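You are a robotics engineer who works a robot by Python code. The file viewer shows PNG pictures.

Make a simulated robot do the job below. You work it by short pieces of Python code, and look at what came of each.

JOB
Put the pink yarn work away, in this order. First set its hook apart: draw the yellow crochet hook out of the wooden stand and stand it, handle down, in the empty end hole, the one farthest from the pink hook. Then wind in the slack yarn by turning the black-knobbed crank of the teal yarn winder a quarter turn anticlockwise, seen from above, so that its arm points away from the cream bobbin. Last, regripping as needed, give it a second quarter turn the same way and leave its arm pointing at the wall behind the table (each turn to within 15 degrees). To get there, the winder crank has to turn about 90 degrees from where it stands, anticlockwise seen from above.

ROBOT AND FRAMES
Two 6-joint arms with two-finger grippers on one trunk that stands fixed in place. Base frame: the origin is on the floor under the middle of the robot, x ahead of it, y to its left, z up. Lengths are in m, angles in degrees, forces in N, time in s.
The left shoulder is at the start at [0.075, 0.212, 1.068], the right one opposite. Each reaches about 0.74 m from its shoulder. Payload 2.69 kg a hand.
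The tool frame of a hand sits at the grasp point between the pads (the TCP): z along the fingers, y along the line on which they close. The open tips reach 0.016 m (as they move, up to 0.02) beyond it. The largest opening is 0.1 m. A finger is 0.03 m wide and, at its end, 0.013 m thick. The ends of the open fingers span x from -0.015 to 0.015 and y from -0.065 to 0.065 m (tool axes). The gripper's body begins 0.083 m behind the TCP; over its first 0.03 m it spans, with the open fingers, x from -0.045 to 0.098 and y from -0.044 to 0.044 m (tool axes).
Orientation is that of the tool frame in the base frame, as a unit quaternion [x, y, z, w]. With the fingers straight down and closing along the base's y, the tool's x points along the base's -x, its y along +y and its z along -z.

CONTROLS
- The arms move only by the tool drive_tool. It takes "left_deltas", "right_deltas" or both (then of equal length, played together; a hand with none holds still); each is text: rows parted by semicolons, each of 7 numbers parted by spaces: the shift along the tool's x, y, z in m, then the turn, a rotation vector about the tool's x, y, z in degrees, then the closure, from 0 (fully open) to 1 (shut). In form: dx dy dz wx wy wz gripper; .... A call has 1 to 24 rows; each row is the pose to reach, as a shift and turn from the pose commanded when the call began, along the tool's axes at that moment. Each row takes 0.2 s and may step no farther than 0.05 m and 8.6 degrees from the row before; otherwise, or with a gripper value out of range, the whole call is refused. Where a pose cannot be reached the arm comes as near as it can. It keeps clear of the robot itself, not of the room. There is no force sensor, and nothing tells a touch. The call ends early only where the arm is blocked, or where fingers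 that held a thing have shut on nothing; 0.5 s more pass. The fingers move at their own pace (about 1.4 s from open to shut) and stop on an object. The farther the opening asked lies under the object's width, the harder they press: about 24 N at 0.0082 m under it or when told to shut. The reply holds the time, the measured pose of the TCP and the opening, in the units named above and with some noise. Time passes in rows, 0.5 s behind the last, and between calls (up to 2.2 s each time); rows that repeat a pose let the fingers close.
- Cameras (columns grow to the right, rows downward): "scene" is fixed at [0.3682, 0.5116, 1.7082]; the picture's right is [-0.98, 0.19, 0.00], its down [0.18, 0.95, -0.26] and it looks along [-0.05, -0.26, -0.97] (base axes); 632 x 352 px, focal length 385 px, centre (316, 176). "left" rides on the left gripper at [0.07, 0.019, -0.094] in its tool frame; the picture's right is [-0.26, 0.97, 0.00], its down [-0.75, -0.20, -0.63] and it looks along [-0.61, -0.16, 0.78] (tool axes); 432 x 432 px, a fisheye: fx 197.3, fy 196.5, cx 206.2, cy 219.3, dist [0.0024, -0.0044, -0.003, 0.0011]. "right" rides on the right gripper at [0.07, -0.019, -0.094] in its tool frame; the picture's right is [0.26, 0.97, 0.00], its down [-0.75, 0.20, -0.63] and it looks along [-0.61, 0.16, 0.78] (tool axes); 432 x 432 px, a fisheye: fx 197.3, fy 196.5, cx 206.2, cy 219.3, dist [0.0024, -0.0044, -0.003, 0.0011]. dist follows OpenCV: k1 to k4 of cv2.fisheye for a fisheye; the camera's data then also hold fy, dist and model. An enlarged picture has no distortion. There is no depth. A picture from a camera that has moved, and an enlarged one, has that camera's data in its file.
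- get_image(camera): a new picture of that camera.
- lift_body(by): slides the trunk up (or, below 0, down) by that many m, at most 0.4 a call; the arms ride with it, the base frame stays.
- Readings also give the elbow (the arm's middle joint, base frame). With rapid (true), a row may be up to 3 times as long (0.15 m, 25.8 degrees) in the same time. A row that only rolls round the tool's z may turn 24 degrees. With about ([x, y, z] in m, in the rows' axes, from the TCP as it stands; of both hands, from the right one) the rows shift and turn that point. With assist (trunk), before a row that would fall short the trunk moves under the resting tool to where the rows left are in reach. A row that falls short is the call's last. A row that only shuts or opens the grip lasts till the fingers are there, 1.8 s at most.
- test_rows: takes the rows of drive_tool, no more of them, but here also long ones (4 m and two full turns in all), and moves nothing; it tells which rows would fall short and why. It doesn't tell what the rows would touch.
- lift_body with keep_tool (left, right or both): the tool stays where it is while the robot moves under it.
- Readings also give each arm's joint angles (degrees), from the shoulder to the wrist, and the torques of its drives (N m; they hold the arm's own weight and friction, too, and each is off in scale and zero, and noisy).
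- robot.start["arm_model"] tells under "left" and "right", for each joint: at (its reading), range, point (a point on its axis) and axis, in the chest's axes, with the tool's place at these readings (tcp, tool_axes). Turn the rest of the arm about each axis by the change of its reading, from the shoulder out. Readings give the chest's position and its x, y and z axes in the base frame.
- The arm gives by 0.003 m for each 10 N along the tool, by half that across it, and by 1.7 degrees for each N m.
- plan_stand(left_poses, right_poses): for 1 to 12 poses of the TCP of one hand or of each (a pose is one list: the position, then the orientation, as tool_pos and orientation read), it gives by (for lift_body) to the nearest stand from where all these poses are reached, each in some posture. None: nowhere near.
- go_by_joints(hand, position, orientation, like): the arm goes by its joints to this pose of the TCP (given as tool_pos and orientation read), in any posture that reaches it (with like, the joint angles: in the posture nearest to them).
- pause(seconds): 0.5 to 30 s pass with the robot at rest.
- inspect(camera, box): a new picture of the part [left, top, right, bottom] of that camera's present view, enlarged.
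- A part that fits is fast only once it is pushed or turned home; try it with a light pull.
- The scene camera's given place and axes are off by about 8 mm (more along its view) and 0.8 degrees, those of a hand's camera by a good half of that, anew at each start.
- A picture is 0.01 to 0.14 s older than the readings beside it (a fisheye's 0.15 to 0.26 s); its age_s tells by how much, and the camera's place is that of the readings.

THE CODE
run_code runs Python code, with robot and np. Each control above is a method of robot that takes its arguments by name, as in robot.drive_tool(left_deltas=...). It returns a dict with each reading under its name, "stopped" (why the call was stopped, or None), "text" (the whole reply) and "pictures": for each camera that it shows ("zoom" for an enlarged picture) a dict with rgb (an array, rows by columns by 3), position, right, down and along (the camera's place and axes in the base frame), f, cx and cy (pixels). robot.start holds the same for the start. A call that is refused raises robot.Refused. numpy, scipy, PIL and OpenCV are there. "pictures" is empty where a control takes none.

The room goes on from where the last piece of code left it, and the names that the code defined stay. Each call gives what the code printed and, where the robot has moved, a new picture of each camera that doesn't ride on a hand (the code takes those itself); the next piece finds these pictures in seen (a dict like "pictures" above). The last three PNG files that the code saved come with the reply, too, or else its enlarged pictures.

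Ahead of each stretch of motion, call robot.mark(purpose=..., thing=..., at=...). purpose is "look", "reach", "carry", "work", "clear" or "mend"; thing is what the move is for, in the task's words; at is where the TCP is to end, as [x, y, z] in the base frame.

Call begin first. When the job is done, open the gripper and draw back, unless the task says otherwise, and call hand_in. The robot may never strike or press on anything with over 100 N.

Request:
begin()

```text
The code runs in /workdir/runs/start0.
clock: 0.0
left_tool_pos: [0.2628, 0.2769, 1.0663]
left_orientation: [0.0, 1.0, 0.0, 0.0]
left_width: 0.1
left_joint angles: [15.8, 136.7, 0.0, 119.4, -41.2, 83.0, -155.6]
left_joint torques: [3.71, 5.29, 0.26, -3.82, 0.78, 0.01, -0.02]
left_elbow: [0.0637, 0.4104, 1.2808]
right_tool_pos: [0.5389, 0.0098, 1.0546]
right_orientation: [0.001, 1.0, 0.0, 0.0]
right_width: 0.0999
right_joint angles: [108.0, 5.7, 0.0, 12.7, -157.3, 115.2, -158.3]
right_joint torques: [13.62, 6.35, 0.63, 3.95, 0.81, 0.13, 0.14]
right_elbow: [0.3482, -0.1163, 1.1836]
trunk travel left (down, up): [-0.625, 0.315]
chest position: [0.0005, -0.0002, 1.0671]
chest axes: [[1.0, 0.0004, -0.0001], [-0.0004, 1.0, -0.0002], [0.0001, 0.0002, 1.0]]
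at 0 s; pictures: scene
```

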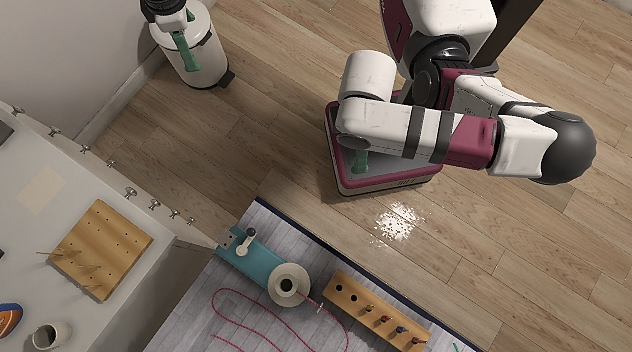

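```python
from PIL import Image
import json
print(robot.start.keys())
print(robot.start['arm_model'])
for k,v in robot.start['pictures']['scene'].items():
    if k!='rgb': print(k,v)
def save(p,name,scale=1):
    im=Image.fromarray(np.asarray(p['rgb']).astype(np.uint8))
    if scale!=1: im=im.resize((im.width*scale,im.height*scale),Image.LANCZOS)
    im.save(name)
z1=robot.inspect(camera='scene',box=[200,210,330,320])['pictures']['zoom']
z2=robot.inspect(camera='scene',box=[315,260,445,352])['pictures']['zoom']
print({k:v for k,v in z1.items() if k!='rgb'}, z1['rgb'].shape)
save(robot.start['pictures']['scene'],'s.png',2);save(z1,'z1.png');save(z2,'z2.png')
```

```text
dict_keys(['stopped', 'text', 'clock', 'left_tool_pos', 'left_orientation', 'left_width', 'left_joint angles', 'left_joint torques', 'left_elbow', 'right_tool_pos', 'right_orientation', 'right_width', 'right_joint angles', 'right_joint torques', 'right_elbow', 'trunk travel left (down, up)', 'chest position', 'chest axes', 'pictures', 'arm_model'])
{'left': {'at': [15.79, 136.72, 0.0, 119.4, -41.24, 82.98, -155.62], 'range': [[-66.0, 170.0], [-23.0, 147.0], [0.0, 0.0], [2.0, 144.0], [-164.0, 164.0], [-115.0, 115.0], [-172.0, 172.0]], 'point': [[0.0698, 0.1478, 0.0001], [0.075, 0.2119, 0.0008], [0.0634, 0.2715, 0.0621], [0.0629, 0.4084, 0.2123], [0.1408, 0.3931, 0.2236], [0.262, 0.2757, 0.2041], [0.262, 0.2758, 0.1491]], 'axis': [[0.0, -0.9553, -0.2957], [0.9622, -0.0804, 0.26], [0.0, 0.0, 0.0], [0.2368, 0.7184, -0.6541], [-0.9042, 0.4092, 0.1222], [0.4124, 0.911, 0.0003], [-0.0002, -0.0002, 1.0]], 'slides': [False, False, False, False, False, False, False], 'tcp': [0.2621, 0.2758, -0.0009], 'tool_axes': [[-1.0, -0.0004, -0.0002], [-0.0004, 1.0, 0.0002], [0.0002, 0.0002, -1.0]]}, 'right': {'at': [108.05, 5.74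, 0.0, 12.69, -157.35, 115.16, -158.34], 'range': [[-66.0, 170.0], [-23.0, 147.0], [0.0, 0.0], [2.0, 144.0], [-164.0, 164.0], [-115.0, 115.0], [-172.0, 172.0]], 'point': [[0.0698, -0.1482, 0.0], [0.0879, -0.2051, 0.0238], [0.1683, -0.181, 0.0438], [0.3474, -0.117, 0.1154], [0.4247, -0.0977, 0.1245], [0.5383, 0.0087, 0.1926], [0.5383, 0.0087, 0.1376]], 'axis': [[0.0, -0.9554, 0.2954], [0.3099, -0.2808, -0.9083], [0.0, 0.0, 0.0], [0.1887, -0.9182, 0.3483], [0.841, 0.3342, 0.4254], [-0.3694, 0.9293, 0.0003], [0.0002, 0.0004, -1.0]], 'slides': [False, False, False, False, False, False, False], 'tcp': [0.5383, 0.0088, -0.0124], 'tool_axes': [[-1.0, -0.0003, -0.0002], [-0.0003, 1.0, 0.0004], [0.0002, 0.0004, -1.0]]}}
position [0.3682 0.5116 1.7082]
right [-0.9821  0.1884  0.    ]
down [ 0.182   0.9484 -0.2596]
along [-0.0489 -0.255  -0.9657]
f 385.4
cx 316.0
cy 176.0
age_s 0.135
{'position': array([0.3682, 0.5116, 1.7082]), 'right': array([-0.9821,  0.1884,  0.    ]), 'down': array([ 0.182 ,  0.9484, -0.2596]), 'along': array([-0.0489, -0.255 , -0.9657]), 'f': 1233.2, 'cx': 479.2, 'cy': -108.8, 'age_s': 0.135} (352, 632, 3)
at 0 s; pictures: s.png, z1.png, z2.png
```

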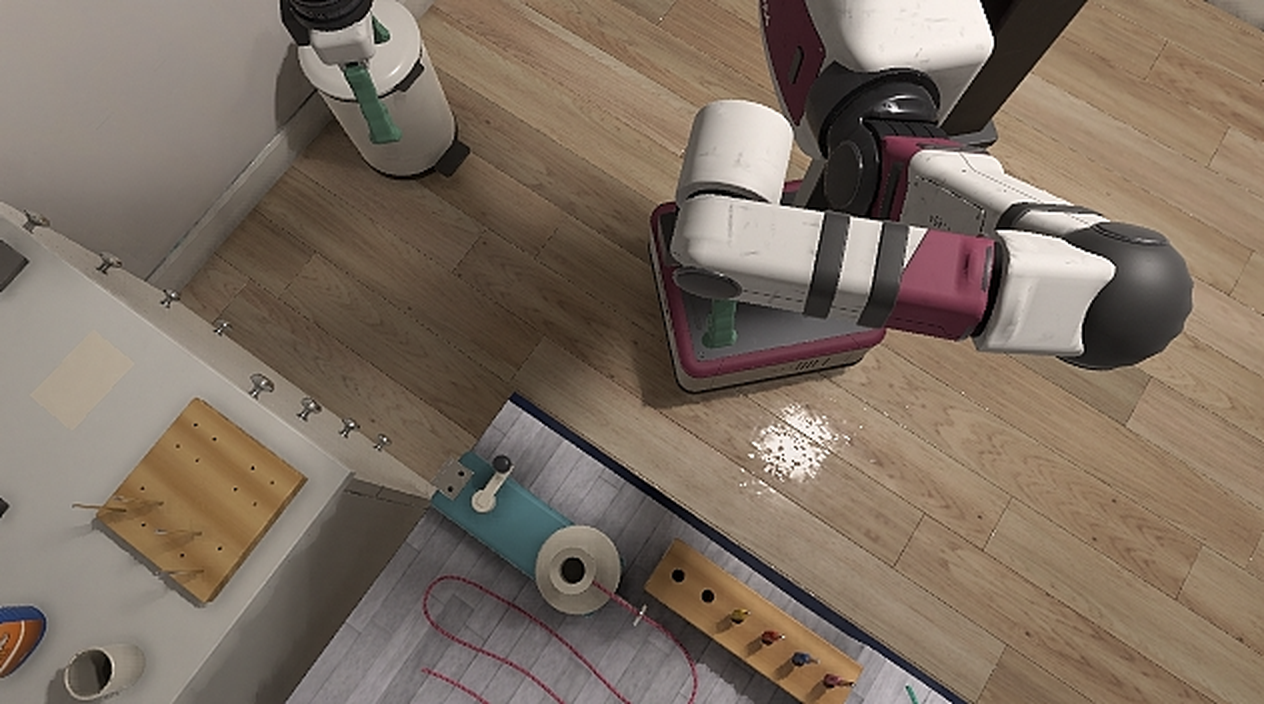

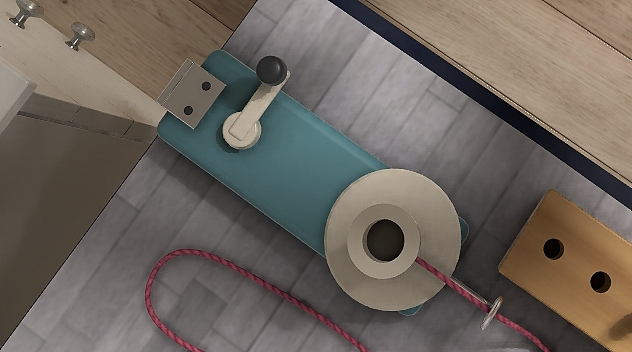

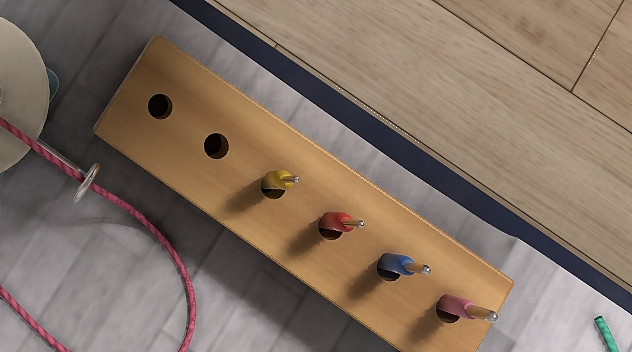

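```python
L0=robot.get_image(camera='left')['pictures']['left']
R0=robot.get_image(camera='right')['pictures']['right']
for p in (L0,R0): print({k:v for k,v in p.items() if k!='rgb'})
save(L0,'l.png',2);save(R0,'r.png',2)
```

```text
{'position': array([0.1907, 0.2949, 1.1597]), 'right': array([ 2.565e-01,  9.666e-01, -6.000e-04]), 'down': array([ 0.7511, -0.199 ,  0.6296]), 'along': array([ 0.6084, -0.1619, -0.777 ]), 'f': 197.3, 'cx': 206.2, 'cy': 219.3, 'fy': 196.5, 'dist': array([ 0.0024, -0.0044, -0.003 ,  0.0011]), 'model': 'fisheye', 'age_s': 0.216}
{'position': array([ 0.4679, -0.0102,  1.1474]), 'right': array([-0.2591,  0.9659, -0.001 ]), 'down': array([0.7504, 0.2018, 0.6294]), 'along': array([ 0.6082,  0.1624, -0.777 ]), 'f': 197.3, 'cx': 206.2, 'cy': 219.3, 'fy': 196.5, 'dist': array([ 0.0024, -0.0044, -0.003 ,  0.0011]), 'model': 'fisheye', 'age_s': 0.205}
at 0 s; pictures: l.png, r.png
```

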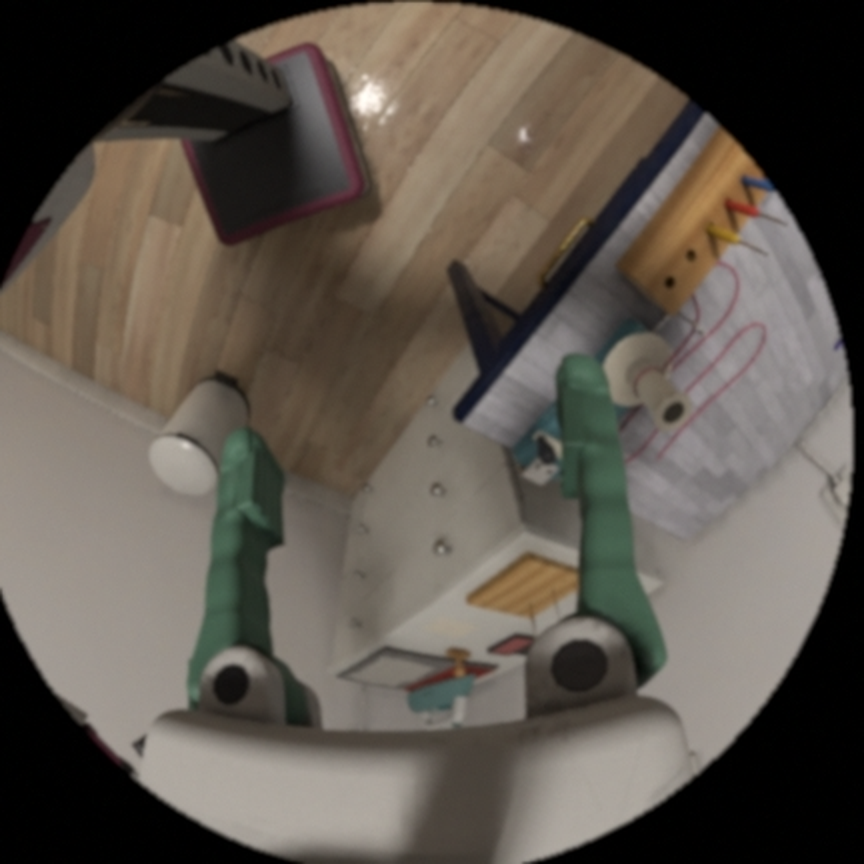

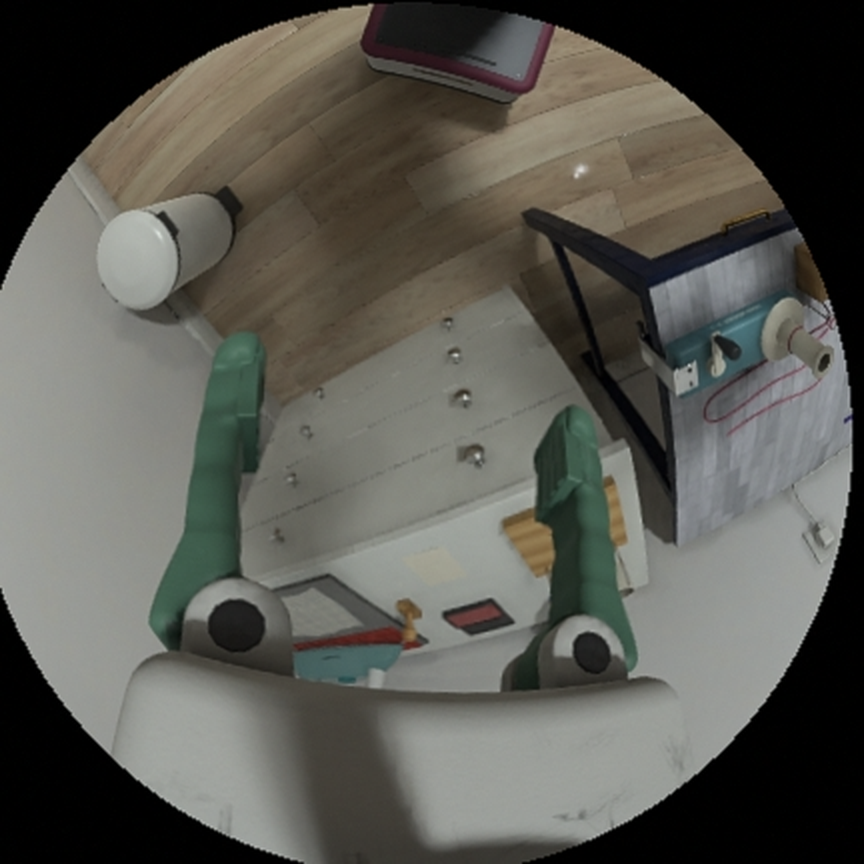

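```python
zl=robot.inspect(camera='left',box=[305,70,405,170])['pictures']['zoom']
zl2=robot.inspect(camera='left',box=[250,150,360,260])['pictures']['zoom']
zr=robot.inspect(camera='right',box=[320,120,425,225])['pictures']['zoom']
for p in (zl,zl2,zr): print({k:v for k,v in p.items() if k!='rgb'},p['rgb'].shape)
save(zl,'zl.png',2);save(zl2,'zl2.png',2);save(zr,'zr.png',2)
```

```text
{'position': array([0.1907, 0.2949, 1.1597]), 'right': array([ 2.565e-01,  9.666e-01, -6.000e-04]), 'down': array([ 0.7511, -0.199 ,  0.6296]), 'along': array([ 0.6084, -0.1619, -0.777 ]), 'f': 231.8, 'cx': -65.2, 'cy': 496.9, 'age_s': 0.216} (432, 432, 3)
{'position': array([0.1907, 0.2949, 1.1597]), 'right': array([ 2.565e-01,  9.666e-01, -6.000e-04]), 'down': array([ 0.7511, -0.199 ,  0.6296]), 'along': array([ 0.6084, -0.1619, -0.777 ]), 'f': 523.4, 'cx': -118.6, 'cy': 270.2, 'age_s': 0.216} (432, 432, 3)
{'position': array([ 0.4679, -0.0102,  1.1474]), 'right': array([-0.2591,  0.9659, -0.001 ]), 'down': array([0.7504, 0.2018, 0.6294]), 'along': array([ 0.6082,  0.1624, -0.777 ]), 'f': 196.5, 'cx': 10.4, 'cy': 421.3, 'age_s': 0.205} (432, 432, 3)
at 0 s; pictures: zl.png, zl2.png, zr.png
```

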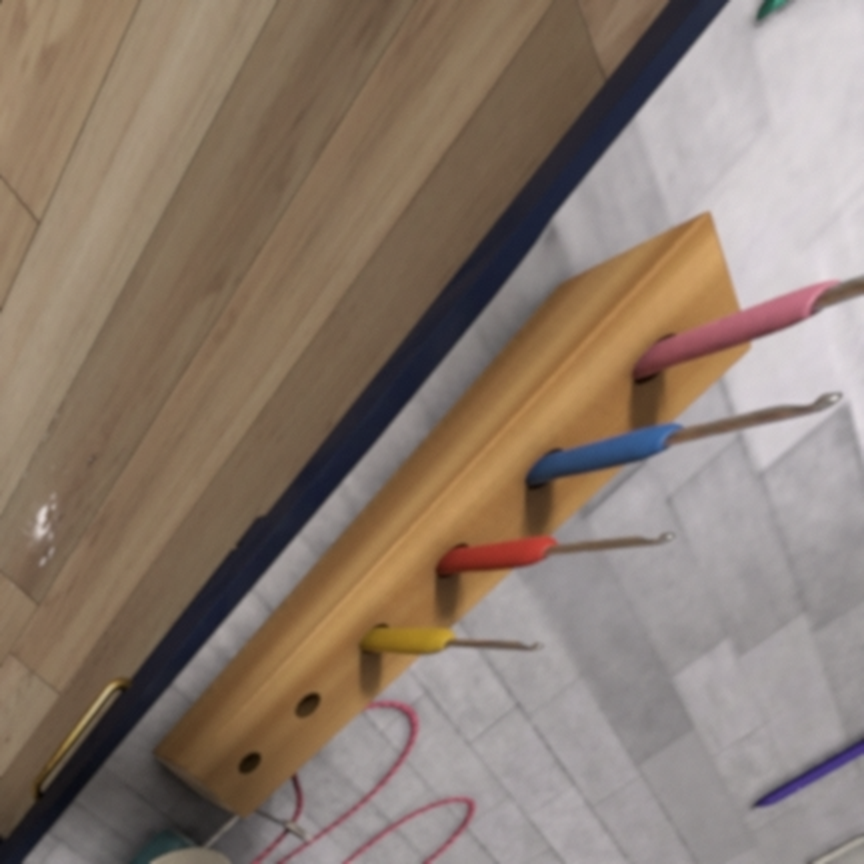

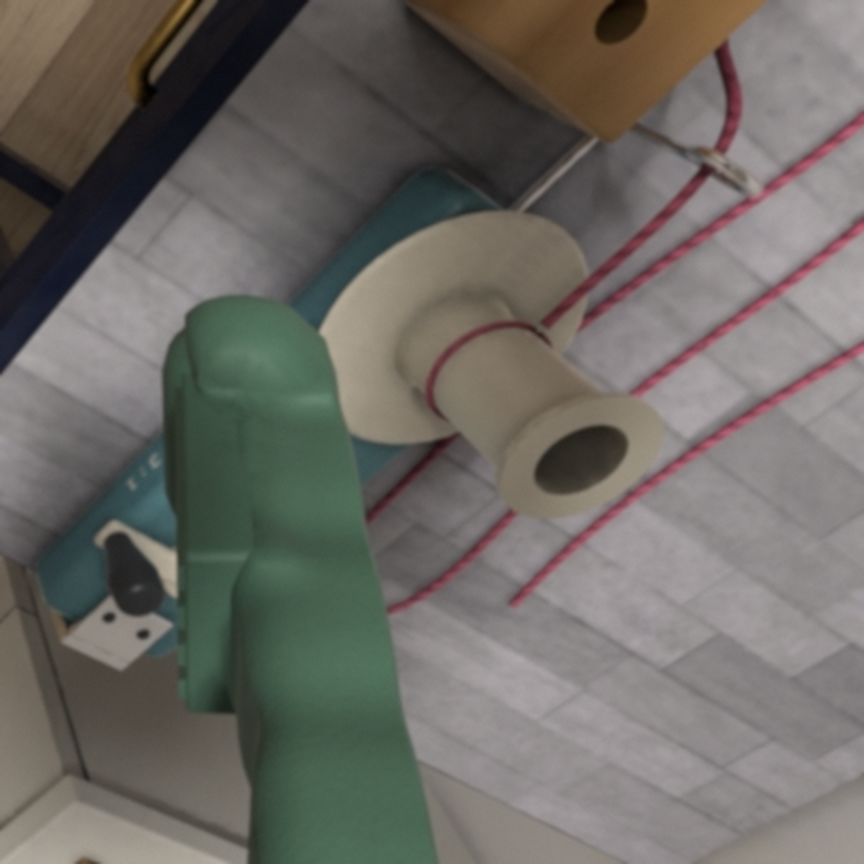

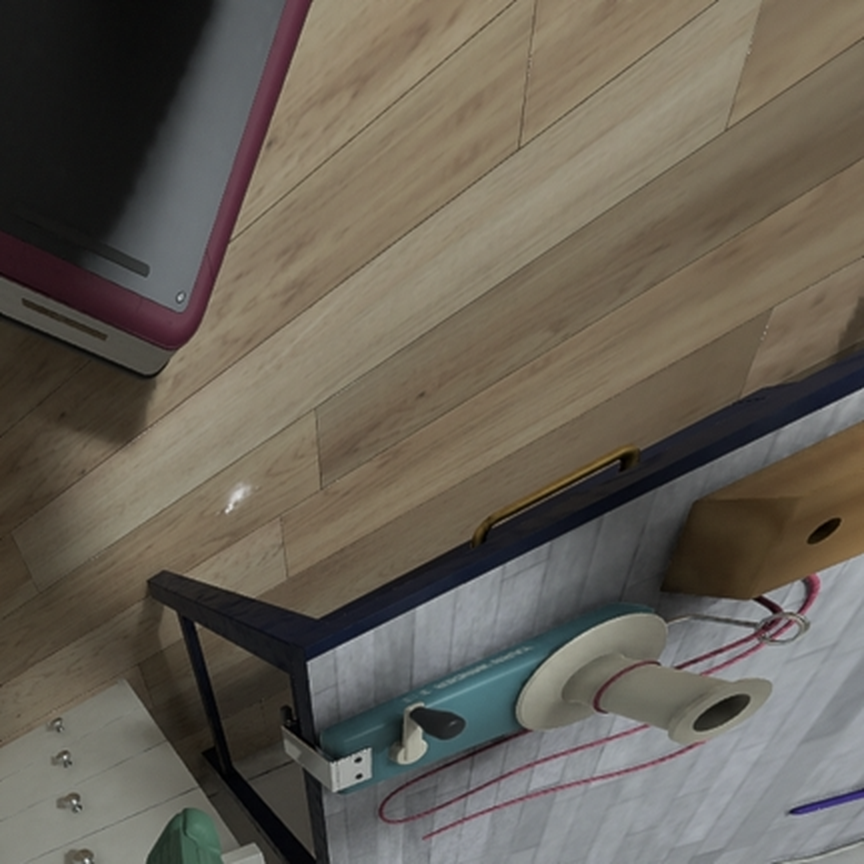

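```python
z3=robot.inspect(camera='scene',box=[320,270,425,329])['pictures']['zoom']
z4=robot.inspect(camera='scene',box=[200,215,305,274])['pictures']['zoom']
save(z3,'z3.png',2);save(z4,'z4.png',2)
```

```text
at 0 s; pictures: z3.png, z4.png
```

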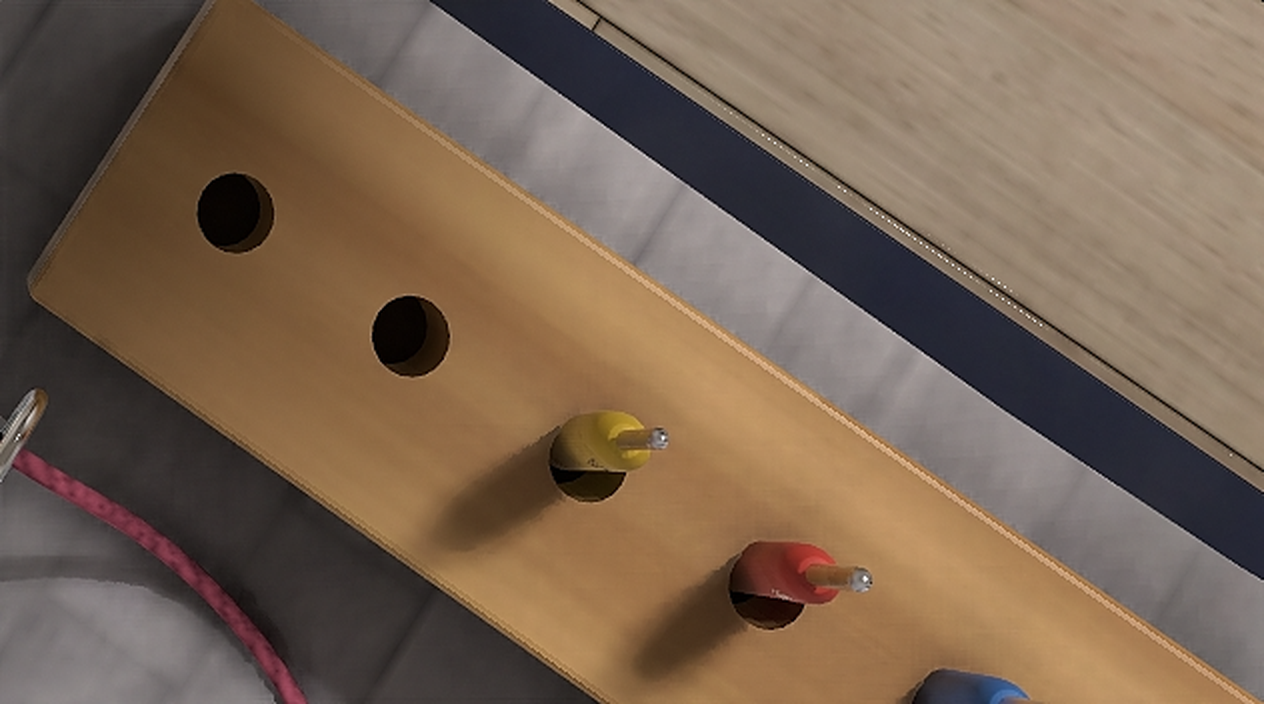

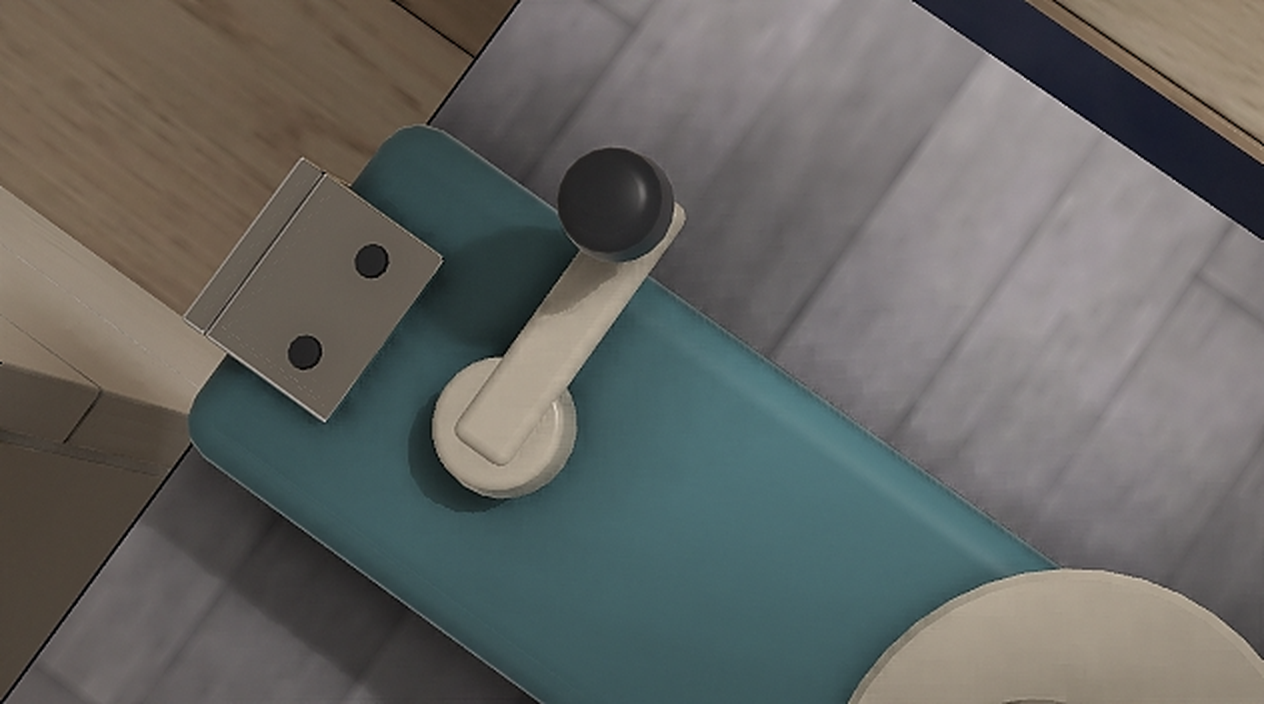

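```python
from scipy.spatial.transform import Rotation as Rot
np.set_printoptions(precision=4,suppress=True)
def ray(p,u,v,s=1):
    u=u/s; v=v/s
    x=(u-p['cx'])/p['f']; y=(v-p['cy'])/p.get('fy',p['f'])
    if p.get('model')=='fisheye':
        td=np.hypot(x,y); t=td; k=p['dist']
        for _ in range(20): t=td/(1+k[0]*t**2+k[1]*t**4+k[2]*t**6+k[3]*t**8)
        d=np.array([np.sin(t)*x/td,np.sin(t)*y/td,np.cos(t)])
    else: d=np.array([x,y,1.])
    d=d[0]*np.array(p['right'])+d[1]*np.array(p['down'])+d[2]*np.array(p['along'])
    return np.array(p['position']),d/np.linalg.norm(d)
def tri(*rs):
    A=np.zeros((3,3));b=np.zeros(3)
    for o,d in rs:
        M=np.eye(3)-np.outer(d,d);A+=M;b+=M@o
    X=np.linalg.solve(A,b)
    return X,np.array([np.linalg.norm(np.cross(X-o,d)) for o,d in rs])
def onz(r,z):
    o,d=r; return o+d*(z-o[2])/d[2]
print('h1',tri(ray(z3,236,213,2),ray(zl,250,763,2),ray(zr,824,530,2)),tri(ray(z3,236,213,2),ray(zl,250,763,2)))
print('h2',tri(ray(z3,411,336,2),ray(zl,308,705,2)))
print('h3',tri(ray(z3,588,461,2),ray(zl,375,638,2)))
print('ytop',tri(ray(z3,627,440,2),ray(zl,449,640,2)))
print('ytip',tri(ray(z3,660,438,2),ray(zl,541,646,2)))
print('rtip',tri(ray(z3,862,579,2),ray(zl,673,537,2)))
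print('knob',tri(ray(z4,614,203,2),ray(zl2,140,592,2),ray(zr,450,725,2)))
print('hub',tri(ray(z4,498,422,2),ray(zr,411,751,2)))
print('screw1',tri(ray(z4,372,260,2),ray(zl2,109,617,2),ray(zr,358,760,2)))
print('screw2',tri(ray(z4,304,352,2),ray(zl2,143,633,2),ray(zr,359,774,2)))
print('bobbin',tri(ray(z1,384,240),ray(zl2,581,459,2),ray(zr,721,711,2)))
print('table corner',tri(ray(robot.start['pictures']['scene'],509,399,2),ray(zr,308,660,2)))
```

```text
h1 (array([0.3273, 0.5353, 0.7993]), array([0.0084, 0.0097, 0.0047])) (array([0.3269, 0.5341, 0.81  ]), array([0.0082, 0.0082]))
h2 (array([0.2994, 0.5627, 0.8083]), array([0.0078, 0.0078]))
h3 (array([0.2716, 0.5913, 0.8068]), array([0.0074, 0.0074]))
ytop (array([0.2698, 0.5847, 0.8594]), array([0.0069, 0.0069]))
ytip (array([0.2698, 0.5815, 0.9049]), array([0.0067, 0.0067]))
rtip (array([0.2421, 0.6098, 0.905 ]), array([0.0063, 0.0063]))
knob (array([0.5008, 0.3744, 0.8329]), array([0.0104, 0.01  , 0.0053]))
hub (array([0.5332, 0.4126, 0.7828]), array([0.004, 0.004]))
screw1 (array([0.5568, 0.3698, 0.7896]), array([0.0112, 0.0096, 0.0052]))
screw2 (array([0.5715, 0.385 , 0.7889]), array([0.0105, 0.0101, 0.0056]))
bobbin (array([0.4388, 0.5053, 0.8725]), array([0.0091, 0.0099, 0.0054]))
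table corner (array([0.4904, 0.2867, 0.7363]), array([0.0044, 0.0044]))
at 0 s; pictures: none, as the robot has not moved
```

```python
from scipy.optimize import least_squares
AM=robot.start['arm_model']['left']
chest0=np.array(robot.start['chest position'])
def fk(q,chest=chest0,full=False):
    R=np.eye(3);t=np.zeros(3);pts=[]
    for i in range(7):
        ax=np.array(AM['axis'][i]);p=np.array(AM['point'][i])
        pts.append(R@p+t+chest)
        if np.linalg.norm(ax)<.5: continue
        Ri=Rot.from_rotvec(ax/np.linalg.norm(ax)*np.radians(q[i]-AM['at'][i])).as_matrix()
        t=t+R@(p-Ri@p);R=R@Ri
    P=R@np.array(AM['tcp'])+t+chest; RR=R@np.array(AM['tool_axes']).T
    return (P,RR,pts) if full else (P,RR)
idx=[0,1,3,4,5,6]
lo=np.array(AM['range'])[idx,0];hi=np.array(AM['range'])[idx,1]
def ik(P,R,q0,chest=chest0):
    def f(x):
        q=np.zeros(7);q[idx]=x;p,r=fk(q,chest)
        return np.r_[(p-P)*5,Rot.from_matrix(r@R.T).as_rotvec()]
    s=least_squares(f,np.clip(np.array(q0)[idx],lo+.01,hi-.01),bounds=(lo,hi))
    q=np.zeros(7);q[idx]=s.x;return q,np.linalg.norm(s.fun)
Rd=Rot.from_quat([0,1,0,0]).as_matrix()
def Ryaw(a): return Rot.from_euler('z',a,degrees=True).as_matrix()@Rd
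q0=robot.start['left_joint angles']
for name,P in [('above hook',[.27,.585,.95]),('hook',[.27,.585,.84]),('h1',[.327,.53,.84]),('k0',[.5,.375,.825]),('k90',[.57,.375,.825]),('k180',[.57,.447,.825])]:
    for yaw in (-90,-45,0,45,90,135):
        qq=list(q0);qq[6]=0
        best=min((ik(np.array(P),Ryaw(yaw),list(q0[:6])+[j]) for j in (-150,0,150)),key=lambda a:a[1])
        print(name,yaw,np.round(best[0],1),round(best[1],3))
```

```text
above hook -90 [-15.4 108.2   0.   55.7 -66.9  93.2  53.1] 0.124
above hook -45 [-15.4 108.2   0.   55.7 -66.9  93.2  98.1] 0.124
above hook 0 [-15.4 108.2   0.   55.7 -66.9  93.2 143.1] 0.124
above hook 45 [ -15.3  108.2    0.    55.7  -66.9   93.2 -171.9] 0.125
above hook 90 [ -15.3  108.2    0.    55.7  -66.9   93.2 -126.9] 0.125
above hook 135 [-15.3 108.2   0.   55.7 -66.9  93.2 -81.9] 0.124
hook -90 [-38.3 106.5   0.   69.3 -57.7  63.8  55.1] 0.019
hook -45 [-38.3 106.5   0.   69.3 -57.7  63.8 100.1] 0.02
hook 0 [-38.3 106.5   0.   69.3 -57.7  63.8 145.1] 0.02
hook 45 [ -38.3  106.5    0.    69.3  -57.7   63.8 -169.9] 0.02
hook 90 [ -38.3  106.5    0.    69.3  -57.7   63.8 -124.9] 0.02
hook 135 [-38.3 106.5   0.   69.3 -57.7  63.8 -79.9] 0.02
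h1 -90 [ -2.9  88.4   0.   76.4 -90.9  87.   75.5] 0.0
h1 -45 [-54.1 125.7   0.   78.5 -35.9  48.2 102.1] 0.0
h1 0 [ -2.9  88.4   0.   76.4 -90.9  86.9 165.5] 0.0
h1 45 [  -2.9   88.4    0.    76.4  -90.9   86.9 -149.4] 0.0
h1 90 [  -2.9   88.4    0.    76.4  -90.9   86.9 -104.4] 0.0
h1 135 [ -2.9  88.4   0.   76.4 -90.9  86.9 -59.4] 0.0
k0 -90 [-56.1 147.    0.   95.3   3.   23.6  45.8] 0.414
k0 -45 [-56.1 147.    0.   95.3   3.   23.6  90.8] 0.414
k0 0 [  37.8   47.6    0.    77.1 -135.3  113.4 -172. ] 0.166
k0 45 [  42.6   46.4    0.    66.1 -139.   113.6 -140.2] 0.0
k0 90 [ -56.1  147.     0.    95.4    3.    23.6 -134.2] 0.414
k0 135 [  42.6   46.3    0.    66.1 -139.   113.6  -50.2] 0.0
k90 -90 [-55.7 147.    0.   94.3  15.1  21.2  34.5] 0.656
k90 -45 [-55.7 147.    0.   94.3  15.1  21.2  79.5] 0.655
k90 0 [  47.1   41.6    0.    63.1 -145.7  107.  -172. ] 0.303
k90 45 [  61.    40.3    0.    32.3 -152.5  100.7 -152.2] 0.0
k90 90 [ -55.7  147.     0.    94.3   15.1   21.2 -145.5] 0.656
k90 135 [ -55.7  147.     0.    94.3   15.1   21.2 -100.5] 0.656
k180 -90 [-62.9 147.    0.   81.5  16.   28.2  32. ] 0.588
k180 -45 [  70.6   46.2    0.     5.8 -155.5   85.6  103.7] 0.046
k180 0 [  43.3   48.4    0.    62.5 -142.8  101.3 -172. ] 0.43
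k180 45 [  70.6   46.2    0.     5.8 -155.5   85.7 -166.3] 0.046
k180 90 [  70.6   46.2    0.     5.8 -155.5   85.7 -121.3] 0.046
k180 135 [  70.6   46.2    0.     5.8 -155.5   85.7  -76.3] 0.046
at 0 s; pictures: none, as the robot has not moved
```

```python
rng=np.random.default_rng(0)
def sols(P,R,chest,n=25):
    out=[]
    for _ in range(n):
        q=np.zeros(7);q[idx]=rng.uniform(lo,hi)
        q,e=ik(np.array(P),R,q,chest)
        if e<1e-4 and not any(np.abs(q-o).max()<1 for o in out): out.append(q)
    return sorted(out,key=lambda q:q[0])
for dz in (0.05,-0.05,-0.1,-0.15,-0.2):
  print('dz',dz)
  ch=chest0+[0,0,dz]
  for name,P in [('above hook',[.27,.585,.95]),('hook',[.27,.585,.84]),('h1',[.327,.53,.84]),('k0',[.5,.375,.825]),('k90',[.57,.375,.825]),('k135',[.585,.41,.825]),('k180',[.57,.447,.825])]:
    print('  ',name,[ (np.round(q[idx]).astype(int).tolist(), np.round(fk(q,ch,True)[2][3],2).tolist()) for q in sols(P,Ryaw(90),ch,14) if q[5]>0])
```

```text
dz 0.05
   above hook []
   hook [([-21, 90, 68, -82, 72, -119], [0.06, 0.5, 1.11])]
   h1 [([-2, 80, 75, -99, 86, -106], [0.09, 0.5, 1.07])]
   k0 [([39, 43, 63, -142, 107, -97], [0.27, 0.39, 0.98])]
   k90 [([60, 38, 25, -153, 91, -109], [0.33, 0.34, 1.05])]
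   k135 []
   k180 []
dz -0.05
   above hook []
   hook []
   h1 [([-34, 118, 77, -53, 65, -114], [0.11, 0.47, 1.13]), ([-5, 97, 76, -82, 87, -105], [0.09, 0.5, 1.05])]
   k0 []
   k90 [([65, 42, 35, -153, 107, -107], [0.34, 0.35, 0.98])]
   k135 []
   k180 []
dz -0.1
   above hook []
   hook []
   h1 []
   k0 []
   k90 [([71, 44, 33, -154, 112, -108], [0.34, 0.35, 0.96])]
   k135 []
   k180 []
dz -0.15
   above hook []
   hook []
   h1 []
   k0 []
   k90 [([80, 45, 27, -158, 115, -110], [0.34, 0.34, 0.95])]
   k135 []
   k180 []
dz -0.2
   above hook []
   hook []
   h1 [([-6, 119, 64, -61, 97, -114], [0.1, 0.46, 1.0])]
   k0 []
   k90 []
   k135 []
   k180 []
at 0 s; pictures: none, as the robot has not moved
```

```python
hub=np.array([.535,.41,.825]);rc=.05
def crank_pose(az,tilt,hub=hub,rc=rc):
    u=np.array([np.cos(np.radians(az)),np.sin(np.radians(az)),0]);t=np.radians(tilt)
    z=u*np.sin(t)+np.array([0,0,-np.cos(t)]);x=u*np.cos(t)+np.array([0,0,np.sin(t)])
    return hub+rc*u,np.c_[x,np.cross(z,x),z]
for dz in (0.08,0.12,0.15,0.18,0.22):
  print('dz',dz)
  ch=chest0+[0,0,dz]
  q=np.array([0,80,0,75,-99,86,-60.])
  for name,P in [('above hook',[.27,.58,.95]),('lift',[.27,.58,.91]),('hook',[.27,.585,.84]),('h1',[.327,.53,.84]),('above h1',[.327,.53,.95])]:
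    q,e=ik(np.array(P),Ryaw(135),[0,80,0,75,-99,86,-60.],ch);print('  ',name,np.round(q[idx]),round(e,3))
  for tilt in (14,20):
   q=np.array([39,43,0,63,-142,107,-140.])
   for az in (225,270,315,360,405):
    q,e=ik(*crank_pose(az,tilt),q,ch);print('  ',tilt,az,np.round(q[idx]),round(e,3))
S0=robot.start['pictures']['scene']
print('dresser corner',tri(ray(S0,352,472,2),ray(R0,625,441,2),ray(L0,521,530,2)))
```

```text
dz 0.08
   above hook [-32. 107.  66. -60.  73. -79.] 0.074
   lift [-40. 106.  72. -58.  61. -79.] 0.009
   hook [-16.  83.  66. -89.  74. -75.] 0.0
   h1 [  -1.   75.   73. -104.   85.  -62.] 0.0
   above h1 [ -4.  94.  77. -86.  87. -60.] 0.0
   14 225 [  48.   41.   33. -142.  103. -155.] 0.0
   14 270 [  48.   40.   32. -135.   94. -111.] 0.0
   14 315 [  49.   40.   31. -136.   83.  -67.] 0.0
   14 360 [  49.   41.   33. -143.   77.  -21.] 0.0
   14 405 [  49.   42.   35. -154.   80.   25.] 0.0
   20 225 [  61.   41.    4. -147.   95. -166.] 0.007
   20 270 [  52.   41.   21. -131.   92. -117.] 0.0
   20 315 [  45.   42.   34. -128.   81.  -68.] 0.0
   20 360 [  42.   42.   44. -139.   74.  -18.] 0.0
   20 405 [  43.   41.   48. -156.   80.   31.] 0.0
dz 0.12
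   above hook [-40. 106.  72. -58.  61. -79.] 0.009
   lift [-22.  90.  70. -81.  71. -73.] 0.0
   hook [-12.  76.  62. -97.  74. -77.] 0.0
   h1 [   0.   69.   69. -110.   83.  -65.] 0.0
   above h1 [ -3.  87.  76. -93.  87. -60.] 0.0
   14 225 [  50.   39.   21. -145.   94. -160.] 0.0
   14 270 [  50.   38.   19. -137.   85. -117.] 0.0
   14 315 [  51.   38.   19. -136.   74.  -73.] 0.0
   14 360 [  51.   38.   20. -144.   67.  -27.] 0.0
   14 405 [  50.   39.   23. -155.   69.   22.] 0.0
   20 225 [  58.   39.    4. -146.   89. -166.] 0.049
   20 270 [  57.   39.    2. -133.   80. -126.] 0.016
   20 315 [  46.   39.   23. -128.   73.  -75.] 0.0
   20 360 [  42.   39.   35. -140.   67.  -22.] 0.0
   20 405 [  43.   39.   39. -157.   72.   29.] 0.0
dz 0.15
   above hook [-24.  93.  70. -78.  70. -73.] 0.0
   lift [-17.  84.  68. -89.  73. -73.] 0.0
   hook [  -9.   71.   58. -102.   73.  -79.] 0.0
   h1 [   1.   65.   65. -114.   81.  -67.] 0.0
   above h1 [ -2.  82.  75. -98.  86. -60.] 0.0
   14 225 [  55.   37.    4. -147.   82. -165.] 0.016
   14 270 [  55.   36.    2. -138.   74. -124.] 0.018
   14 315 [  55.   36.    2. -135.   63.  -81.] 0.02
   14 360 [  55.   36.    3. -142.   56.  -34.] 0.021
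   14 405 [  55.   37.    6. -155.   57.   18.] 0.019
   20 225 [  55.   37.    4. -145.   85. -166.] 0.087
   20 270 [  54.   37.    2. -132.   76. -127.] 0.055
   20 315 [  53.   37.    2. -127.   62.  -87.] 0.006
   20 360 [  54.   37.    2. -136.   51.  -38.] 0.036
   20 405 [  57.   36.    2. -158.   51.   20.] 0.039
dz 0.18
   above hook [-18.  86.  68. -87.  73. -73.] 0.0
   lift [-13.  78.  65. -95.  74. -75.] 0.0
   hook [  -6.   66.   53. -106.   71.  -83.] 0.0
   h1 [   2.   60.   60. -117.   78.  -70.] 0.0
   above h1 [  -1.   77.   73. -102.   85.  -62.] 0.0
   14 225 [  53.   35.    4. -146.   77. -166.] 0.059
   14 270 [  52.   35.    2. -137.   69. -125.] 0.062
   14 315 [  52.   34.    2. -134.   58.  -82.] 0.066
   14 360 [  52.   35.    3. -141.   50.  -34.] 0.069
   14 405 [  52.   36.    6. -154.   52.   18.] 0.067
   20 225 [  52.   36.    4. -144.   80. -167.] 0.129
   20 270 [  51.   36.    2. -130.   71. -128.] 0.099
   20 315 [  50.   35.    2. -125.   57.  -88.] 0.053
   20 360 [  51.   35.    2. -134.   46.  -39.] 0.015
   20 405 [  52.   35.    7. -158.   48.   21.] 0.01
dz 0.22
   above hook [-13.  78.  65. -95.  74. -75.] 0.0
   lift [  -9.   71.   60. -102.   73.  -78.] 0.0
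   hook [  -1.   60.   43. -111.   68.  -88.] 0.0
   h1 [   5.   55.   52. -121.   73.  -75.] 0.0
   above h1 [  -0.   71.   70. -108.   83.  -64.] 0.0
   14 225 [  49.   33.    4. -144.   71. -166.] 0.125
   14 270 [  49.   33.    2. -135.   63. -126.] 0.13
   14 315 [  49.   32.    2. -132.   52.  -84.] 0.137
   14 360 [  48.   33.    3. -139.   44.  -36.] 0.145
   14 405 [  48.   34.    6. -153.   45.   18.] 0.143
   20 225 [  49.   34.    3. -143.   74. -167.] 0.194
   20 270 [  47.   33.    2. -129.   64. -130.] 0.167
   20 315 [  46.   33.    2. -123.   51.  -90.] 0.127
   20 360 [  47.   32.    2. -132.   39.  -41.] 0.095
   20 405 [  48.   33.    7. -157.   41.   22.] 0.09
dresser corner (array([0.6822, 0.34  , 0.7915]), array([0.013 , 0.0066, 0.0126]))
at 0 s; pictures: none, as the robot has not moved
```

```python
from scipy.spatial.transform import Slerp
cur={'P':np.array(robot.start['left_tool_pos']),'R':Rd.copy(),'g':0.0}
def seg(P0,R0,g0,P1,R1,g1,n=None,ds=.035,da=7.5,ease=True):
    P0=np.array(P0);P1=np.array(P1)
    ang=np.degrees(Rot.from_matrix(R0.T@R1).magnitude())
    if n is None: n=max(1,int(np.ceil(max(np.linalg.norm(P1-P0)/ds,ang/da))))
    sl=Slerp([0,1],Rot.from_matrix([R0,R1]));out=[]
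    for i in range(1,n+1):
        s=i/n
        out.append((P0+(P1-P0)*s,sl(s).as_matrix(),g0+(g1-g0)*s))
    return out
def rows(path):
    o=[]
    for P,R,g in path:
        d=cur['R'].T@(P-cur['P']);w=np.degrees(Rot.from_matrix(cur['R'].T@R).as_rotvec())
        o.append(' '.join('%.5f'%v for v in list(d)+list(w)+[g]))
    return '; '.join(o)
last=robot.start
def show(r):
    print('stopped',r['stopped'],'t',r['clock'],'pos',r['left_tool_pos'],'cmd',cur['P'],'rot err',np.degrees((Rot.from_quat(r['left_orientation'])*Rot.from_matrix(cur['R']).inv()).as_rotvec()).round(2),'w',r['left_width'])
    print(' q',r['left_joint angles'],'tau',r['left_joint torques'],'chest',r['chest position'])
def drive(path,**k):
    global last
    r=robot.drive_tool(left_deltas=rows(path),**k);last=r
    cur['P'],cur['R'],cur['g']=np.array(path[-1][0]),path[-1][1].copy(),path[-1][2]
    show(r)
    if r['stopped']: print(r['text'])
    return r
def to(P,R=None,g=None,**k):
    return seg(cur['P'],cur['R'],cur['g'],P,cur['R'] if R is None else R,cur['g'] if g is None else g,**k)
q=np.array(q0)
for dz in np.linspace(0,.17,6):
    q,e=ik(cur['P'],Rd,q,chest0+[0,0,dz]);print(dz,q.round(),round(e,3))
for P,R,g in to([.272,.583,.95],Ryaw(135)):
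    q,e=ik(P,R,q,chest0+[0,0,.17]);print(P,q.round(),round(e,3),fk(q,chest0+[0,0,.17],True)[2][3])
```

```text
0.0 [  16.  136.    0.  119.  -42.   83. -156.] 0.0
0.034 [  12.  133.    0.  124.  -46.   78. -152.] 0.0
0.068 [   7.  132.    0.  128.  -51.   71. -149.] 0.0
0.10200000000000001 [  -1.  133.    0.  131.  -55.   63. -147.] 0.0
0.136 [ -10.  137.    0.  133.  -59.   52. -147.] 0.0
0.17 [ -22.  143.    0.  134.  -62.   39. -146.] 0.0
[0.2633 0.2939 1.0598] [ -22.  136.    0.  132.  -66.   44. -138.] 0.0 [0.1402 0.4163 1.4273]
[0.2638 0.3109 1.0534] [ -21.  129.    0.  130.  -71.   50. -131.] 0.0 [0.1273 0.4394 1.4042]
[0.2643 0.3279 1.0469] [ -18.  120.    0.  128.  -76.   58. -125.] 0.0 [0.111  0.4631 1.3726]
[0.2648 0.3449 1.0405] [ -12.  108.    0.  125.  -82.   71. -118.] 0.009 [0.0938 0.4877 1.319 ]
[0.2654 0.3619 1.034 ] [ -14.  108.    0.  122.  -82.   70. -114.] 0.034 [0.0931 0.4876 1.3193]
[0.2659 0.3789 1.0275] [ -17.  108.    0.  119.  -82.   69. -111.] 0.054 [0.0922 0.4876 1.3191]
[0.2664 0.3959 1.0211] [ -20.  108.    0.  115.  -81.   67. -108.] 0.069 [0.0912 0.4878 1.3185]
[0.2669 0.4129 1.0146] [ -23.  108.    0.  111.  -80.   66. -105.] 0.079 [0.09   0.4881 1.3174]
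[0.2674 0.4299 1.0082] [ -26.  108.    0.  107.  -79.   64. -102.] 0.084 [0.0886 0.4886 1.3161]
[0.2679 0.447  1.0017] [ -28.  108.    0.  103.  -77.   62. -100.] 0.084 [0.087  0.489  1.3146]
[0.2684 0.464  0.9952] [-31. 108.   0.  98. -75.  61. -98.] 0.077 [0.0852 0.4895 1.313 ]
[0.2689 0.481  0.9888] [-34. 107.   0.  95. -72.  59. -96.] 0.065 [0.0831 0.49   1.3114]
[0.2694 0.498  0.9823] [-36. 107.   0.  91. -70.  57. -94.] 0.047 [0.0809 0.4905 1.3099]
[0.27   0.515  0.9758] [-39. 107.   0.  88. -67.  55. -91.] 0.024 [0.0786 0.491  1.3084]
[0.2705 0.532  0.9694] [-37. 103.   0.  84. -69.  57. -87.] 0.0 [0.0686 0.4947 1.2939]
[0.271  0.549  0.9629] [-28.  95.   0.  79. -77.  65. -81.] 0.0 [0.0581 0.4994 1.2604]
[0.2715 0.566  0.9565] [-23.  91.   0.  74. -82.  70. -77.] 0.0 [0.057  0.5004 1.2387]
[0.272 0.583 0.95 ] [-18.  87.   0.  68. -85.  73. -74.] 0.0 [0.0598 0.5    1.2207]
at 0 s; pictures: none, as the robot has not moved
```

```python
def bez(pts,s):
    pts=[np.array(p,float) for p in pts]
    while len(pts)>1: pts=[a*(1-s)+b*s for a,b in zip(pts[:-1],pts[1:])]
    return pts[0]
ctrl=[cur['P'],[.335,.45,.975],[.273,.582,.945]]
N=18
app=[(bez(ctrl,i/N),Ryaw(135*i/N),0.0) for i in range(1,N+1)]
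q,e=ik(cur['P'],Rd,[-22,143,0,134,-62,39,-146],chest0+[0,0,.17])
for P,R,g in app:
    q,e=ik(P,R,q,chest0+[0,0,.17]);print(P,q.round(),round(e,3),fk(q,chest0+[0,0,.17],True)[2][3])
```

```text
[0.2704 0.296  1.0563] [ -24.  138.    0.  130.  -65.   41. -141.] 0.0 [0.1481 0.41   1.4305]
[0.2772 0.3149 1.0468] [ -26.  134.    0.  127.  -67.   43. -136.] 0.0 [0.1446 0.4244 1.4159]
[0.2831 0.3335 1.0376] [ -28.  131.    0.  123.  -68.   45. -132.] 0.0 [0.1406 0.436  1.4027]
[0.2883 0.3518 1.0287] [ -30.  128.    0.  119.  -68.   46. -129.] 0.0 [0.1368 0.4451 1.3913]
[0.2926 0.3699 1.0203] [ -32.  126.    0.  116.  -68.   46. -125.] 0.0 [0.1336 0.4518 1.3819]
[0.296  0.3877 1.0122] [ -35.  125.    0.  112.  -67.   46. -122.] 0.0 [0.1315 0.4567 1.3743]
[0.2987 0.4053 1.0046] [ -38.  124.    0.  108.  -66.   45. -120.] 0.0 [0.1304 0.46   1.3684]
[0.3005 0.4226 0.9973] [ -41.  123.    0.  105.  -63.   44. -118.] 0.0 [0.1303 0.4622 1.3637]
[0.3014 0.4397 0.9903] [ -44.  123.    0.  101.  -60.   42. -116.] 0.0 [0.1311 0.4637 1.3599]
[0.3016 0.4565 0.9838] [ -47.  123.    0.   98.  -56.   41. -114.] 0.0 [0.1325 0.4647 1.3565]
[0.3009 0.4731 0.9776] [ -51.  123.    0.   94.  -52.   40. -112.] 0.0 [0.1343 0.4655 1.3532]
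[0.2994 0.4894 0.9718] [ -54.  123.    0.   91.  -47.   38. -111.] 0.0 [0.1364 0.4661 1.3499]
[0.2971 0.5055 0.9664] [ -58.  124.    0.   88.  -41.   37. -110.] 0.0 [0.1385 0.4666 1.3464]
[0.2939 0.5213 0.9614] [ -62.  124.    0.   85.  -36.   36. -109.] 0.0 [0.1406 0.4672 1.3428]
[0.2899 0.5369 0.9567] [ -66.  125.    0.   83.  -29.   36. -108.] 0.0 [0.1427 0.4677 1.3389]
[0.2851 0.5522 0.9524] [ -66.  123.    0.   81.  -30.   36. -103.] 0.028 [0.1339 0.4718 1.3356]
[0.2795 0.5672 0.9485] [-66. 120.   0.  80. -30.  36. -97.] 0.056 [0.1241 0.4756 1.3323]
[0.273 0.582 0.945] [-66. 118.   0.  78. -31.  36. -91.] 0.082 [0.1145 0.4791 1.3288]
at 0 s; pictures: none, as the robot has not moved
```

```python
ch=chest0+[0,0,.17]
qa,e=ik(cur['P'],Rd,[-22,143,0,134,-62,39,-146],ch)
via=np.array([.288,.52,.985])
qb,e=ik(via,Ryaw(105),[-10,80,0,80,-90,75,-90],ch);print(qb,e)
for s in np.linspace(0,1,11):
    P,R=fk(qa+(qb-qa)*s,ch);print(P,R[:,2])
q=qb
for P,R,g in seg(via,Ryaw(105),0,[.273,.582,.945],Ryaw(135),0):
    q,e=ik(P,R,q,ch);print(P,q.round(),round(e,3))
```

```text
[-26.9261 100.0761   0.      84.9898 -75.6866  65.5168 -88.924 ] 1.0567807579739987e-08
[0.2628 0.2769 1.0663] [ 0. -0. -1.]
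[0.283  0.2957 1.0651] [ 0.0333 -0.0026 -0.9994]
[0.3001 0.317  1.0631] [ 0.0604 -0.0017 -0.9982]
[0.3137 0.3405 1.0599] [ 0.0806  0.0019 -0.9967]
[0.3235 0.3658 1.0552] [ 0.0933  0.0073 -0.9956]
[0.329  0.3923 1.0488] [ 0.0979  0.0132 -0.9951]
[0.3301 0.4195 1.0403] [ 0.0941  0.0183 -0.9954]
[0.3266 0.4466 1.0297] [ 0.082   0.0211 -0.9964]
[0.3184 0.4729 1.0169] [ 0.0618  0.0199 -0.9979]
[0.3055 0.4976 1.0019] [ 0.0342  0.0134 -0.9993]
[0.288 0.52  0.985] [ 0.  0. -1.]
[0.2843 0.5355 0.975 ] [-24.  96.   0.  81. -79.  68. -84.] 0.0
[0.2805 0.551  0.965 ] [-22.  92.   0.  77. -82.  71. -81.] 0.0
[0.2767 0.5665 0.955 ] [-20.  89.   0.  72. -84.  72. -77.] 0.0
[0.273 0.582 0.945] [-17.  86.   0.  68. -87.  74. -74.] 0.0
at 0 s; pictures: none, as the robot has not moved
```

```python
robot.mark(purpose='reach',thing='yellow crochet hook',at=[.272,.583,.84])
r=robot.lift_body(by=0.17,keep_tool='left');show(r)
via=np.array([.295,.52,.98])
qb,e=ik(via,Ryaw(105),[-10,80,0,80,-90,75,-90],np.array(r['chest position']));print(qb,e)
r=robot.go_by_joints(hand='left',position=via.tolist(),orientation=Rot.from_matrix(Ryaw(105)).as_quat().tolist(),like=qb.tolist())
cur['P']=via;cur['R']=Ryaw(105);show(r);last=r
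L1=robot.get_image(camera='left')['pictures']['left'];save(L1,'l.png',2)
```

```text
stopped None t 3.0 pos [0.2612, 0.2767, 1.0644] cmd [0.2628 0.2769 1.0663] rot err [0.   0.11 0.11] w 0.1
 q [-22.0, 143.2, 0.0, 134.2, -61.4, 38.2, -145.8] tau [5.91, 3.36, 0.28, -1.3, 0.45, 0.09, 0.0] chest [0.0009, -0.0005, 1.2378]
[-19.1601  93.8359   0.      83.6166 -83.1525  72.3817 -87.5391] 7.749747391056249e-12
stopped None t 5.1 pos [0.2949, 0.5201, 0.9794] cmd [0.295 0.52  0.98 ] rot err [-0.16 -0.02  0.21] w 0.1
 q [-19.0, 93.6, 0.0, 83.5, -83.1, 72.5, -87.5] tau [4.61, 10.71, 0.22, -0.3, 0.67, 0.06, 0.01] chest [0.0008, -0.0005, 1.2382]
at 5 s; pictures: scene, l.png
```

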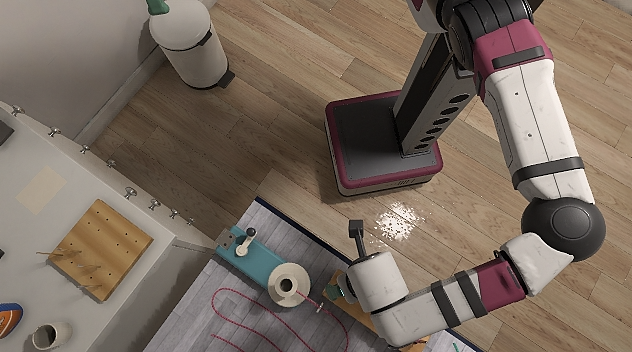

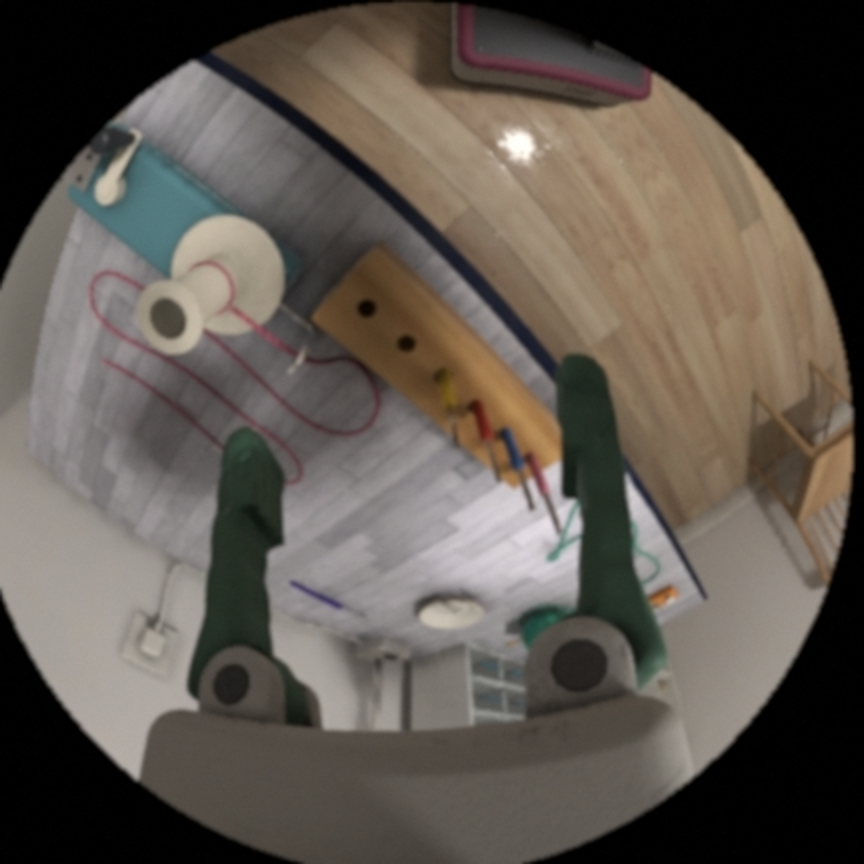

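```python
a1=robot.inspect(camera='left',box=[170,135,270,245])['pictures']['zoom']
a2=robot.inspect(camera='left',box=[30,50,100,120])['pictures']['zoom']
a3=robot.inspect(camera='left',box=[60,100,170,210])['pictures']['zoom']
pose1=(np.array(last['left_tool_pos']),Rot.from_quat(last['left_orientation']).as_matrix())
for p in (L1,a1,a2,a3): print({k:v for k,v in p.items() if k!='rgb'})
save(a1,'a1.png',2);save(a2,'a2.png',2);save(a3,'a3.png',2)
```

```text
{'position': array([0.2941, 0.4492, 1.0738]), 'right': array([-1.    , -0.003 , -0.0004]), 'down': array([-0.0026,  0.7801,  0.6256]), 'along': array([-0.0017,  0.6256, -0.7801]), 'f': 197.3, 'cx': 206.2, 'cy': 219.3, 'fy': 196.5, 'dist': array([ 0.0024, -0.0044, -0.003 ,  0.0011]), 'model': 'fisheye', 'age_s': 0.207}
{'position': array([0.2941, 0.4492, 1.0738]), 'right': array([-1.    , -0.003 , -0.0004]), 'down': array([-0.0026,  0.7801,  0.6256]), 'along': array([-0.0017,  0.6256, -0.7801]), 'f': 705.6, 'cx': 159.1, 'cy': 335.6, 'age_s': 0.207}
{'position': array([0.2941, 0.4492, 1.0738]), 'right': array([-1.    , -0.003 , -0.0004]), 'down': array([-0.0026,  0.7801,  0.6256]), 'along': array([-0.0017,  0.6256, -0.7801]), 'f': 284.0, 'cx': 608.9, 'cy': 608.9, 'age_s': 0.207}
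{'position': array([0.2941, 0.4492, 1.0738]), 'right': array([-1.    , -0.003 , -0.0004]), 'down': array([-0.0026,  0.7801,  0.6256]), 'along': array([-0.0017,  0.6256, -0.7801]), 'f': 468.9, 'cx': 519.0, 'cy': 439.8, 'age_s': 0.207}
at 5 s; pictures: a1.png, a2.png, a3.png
```

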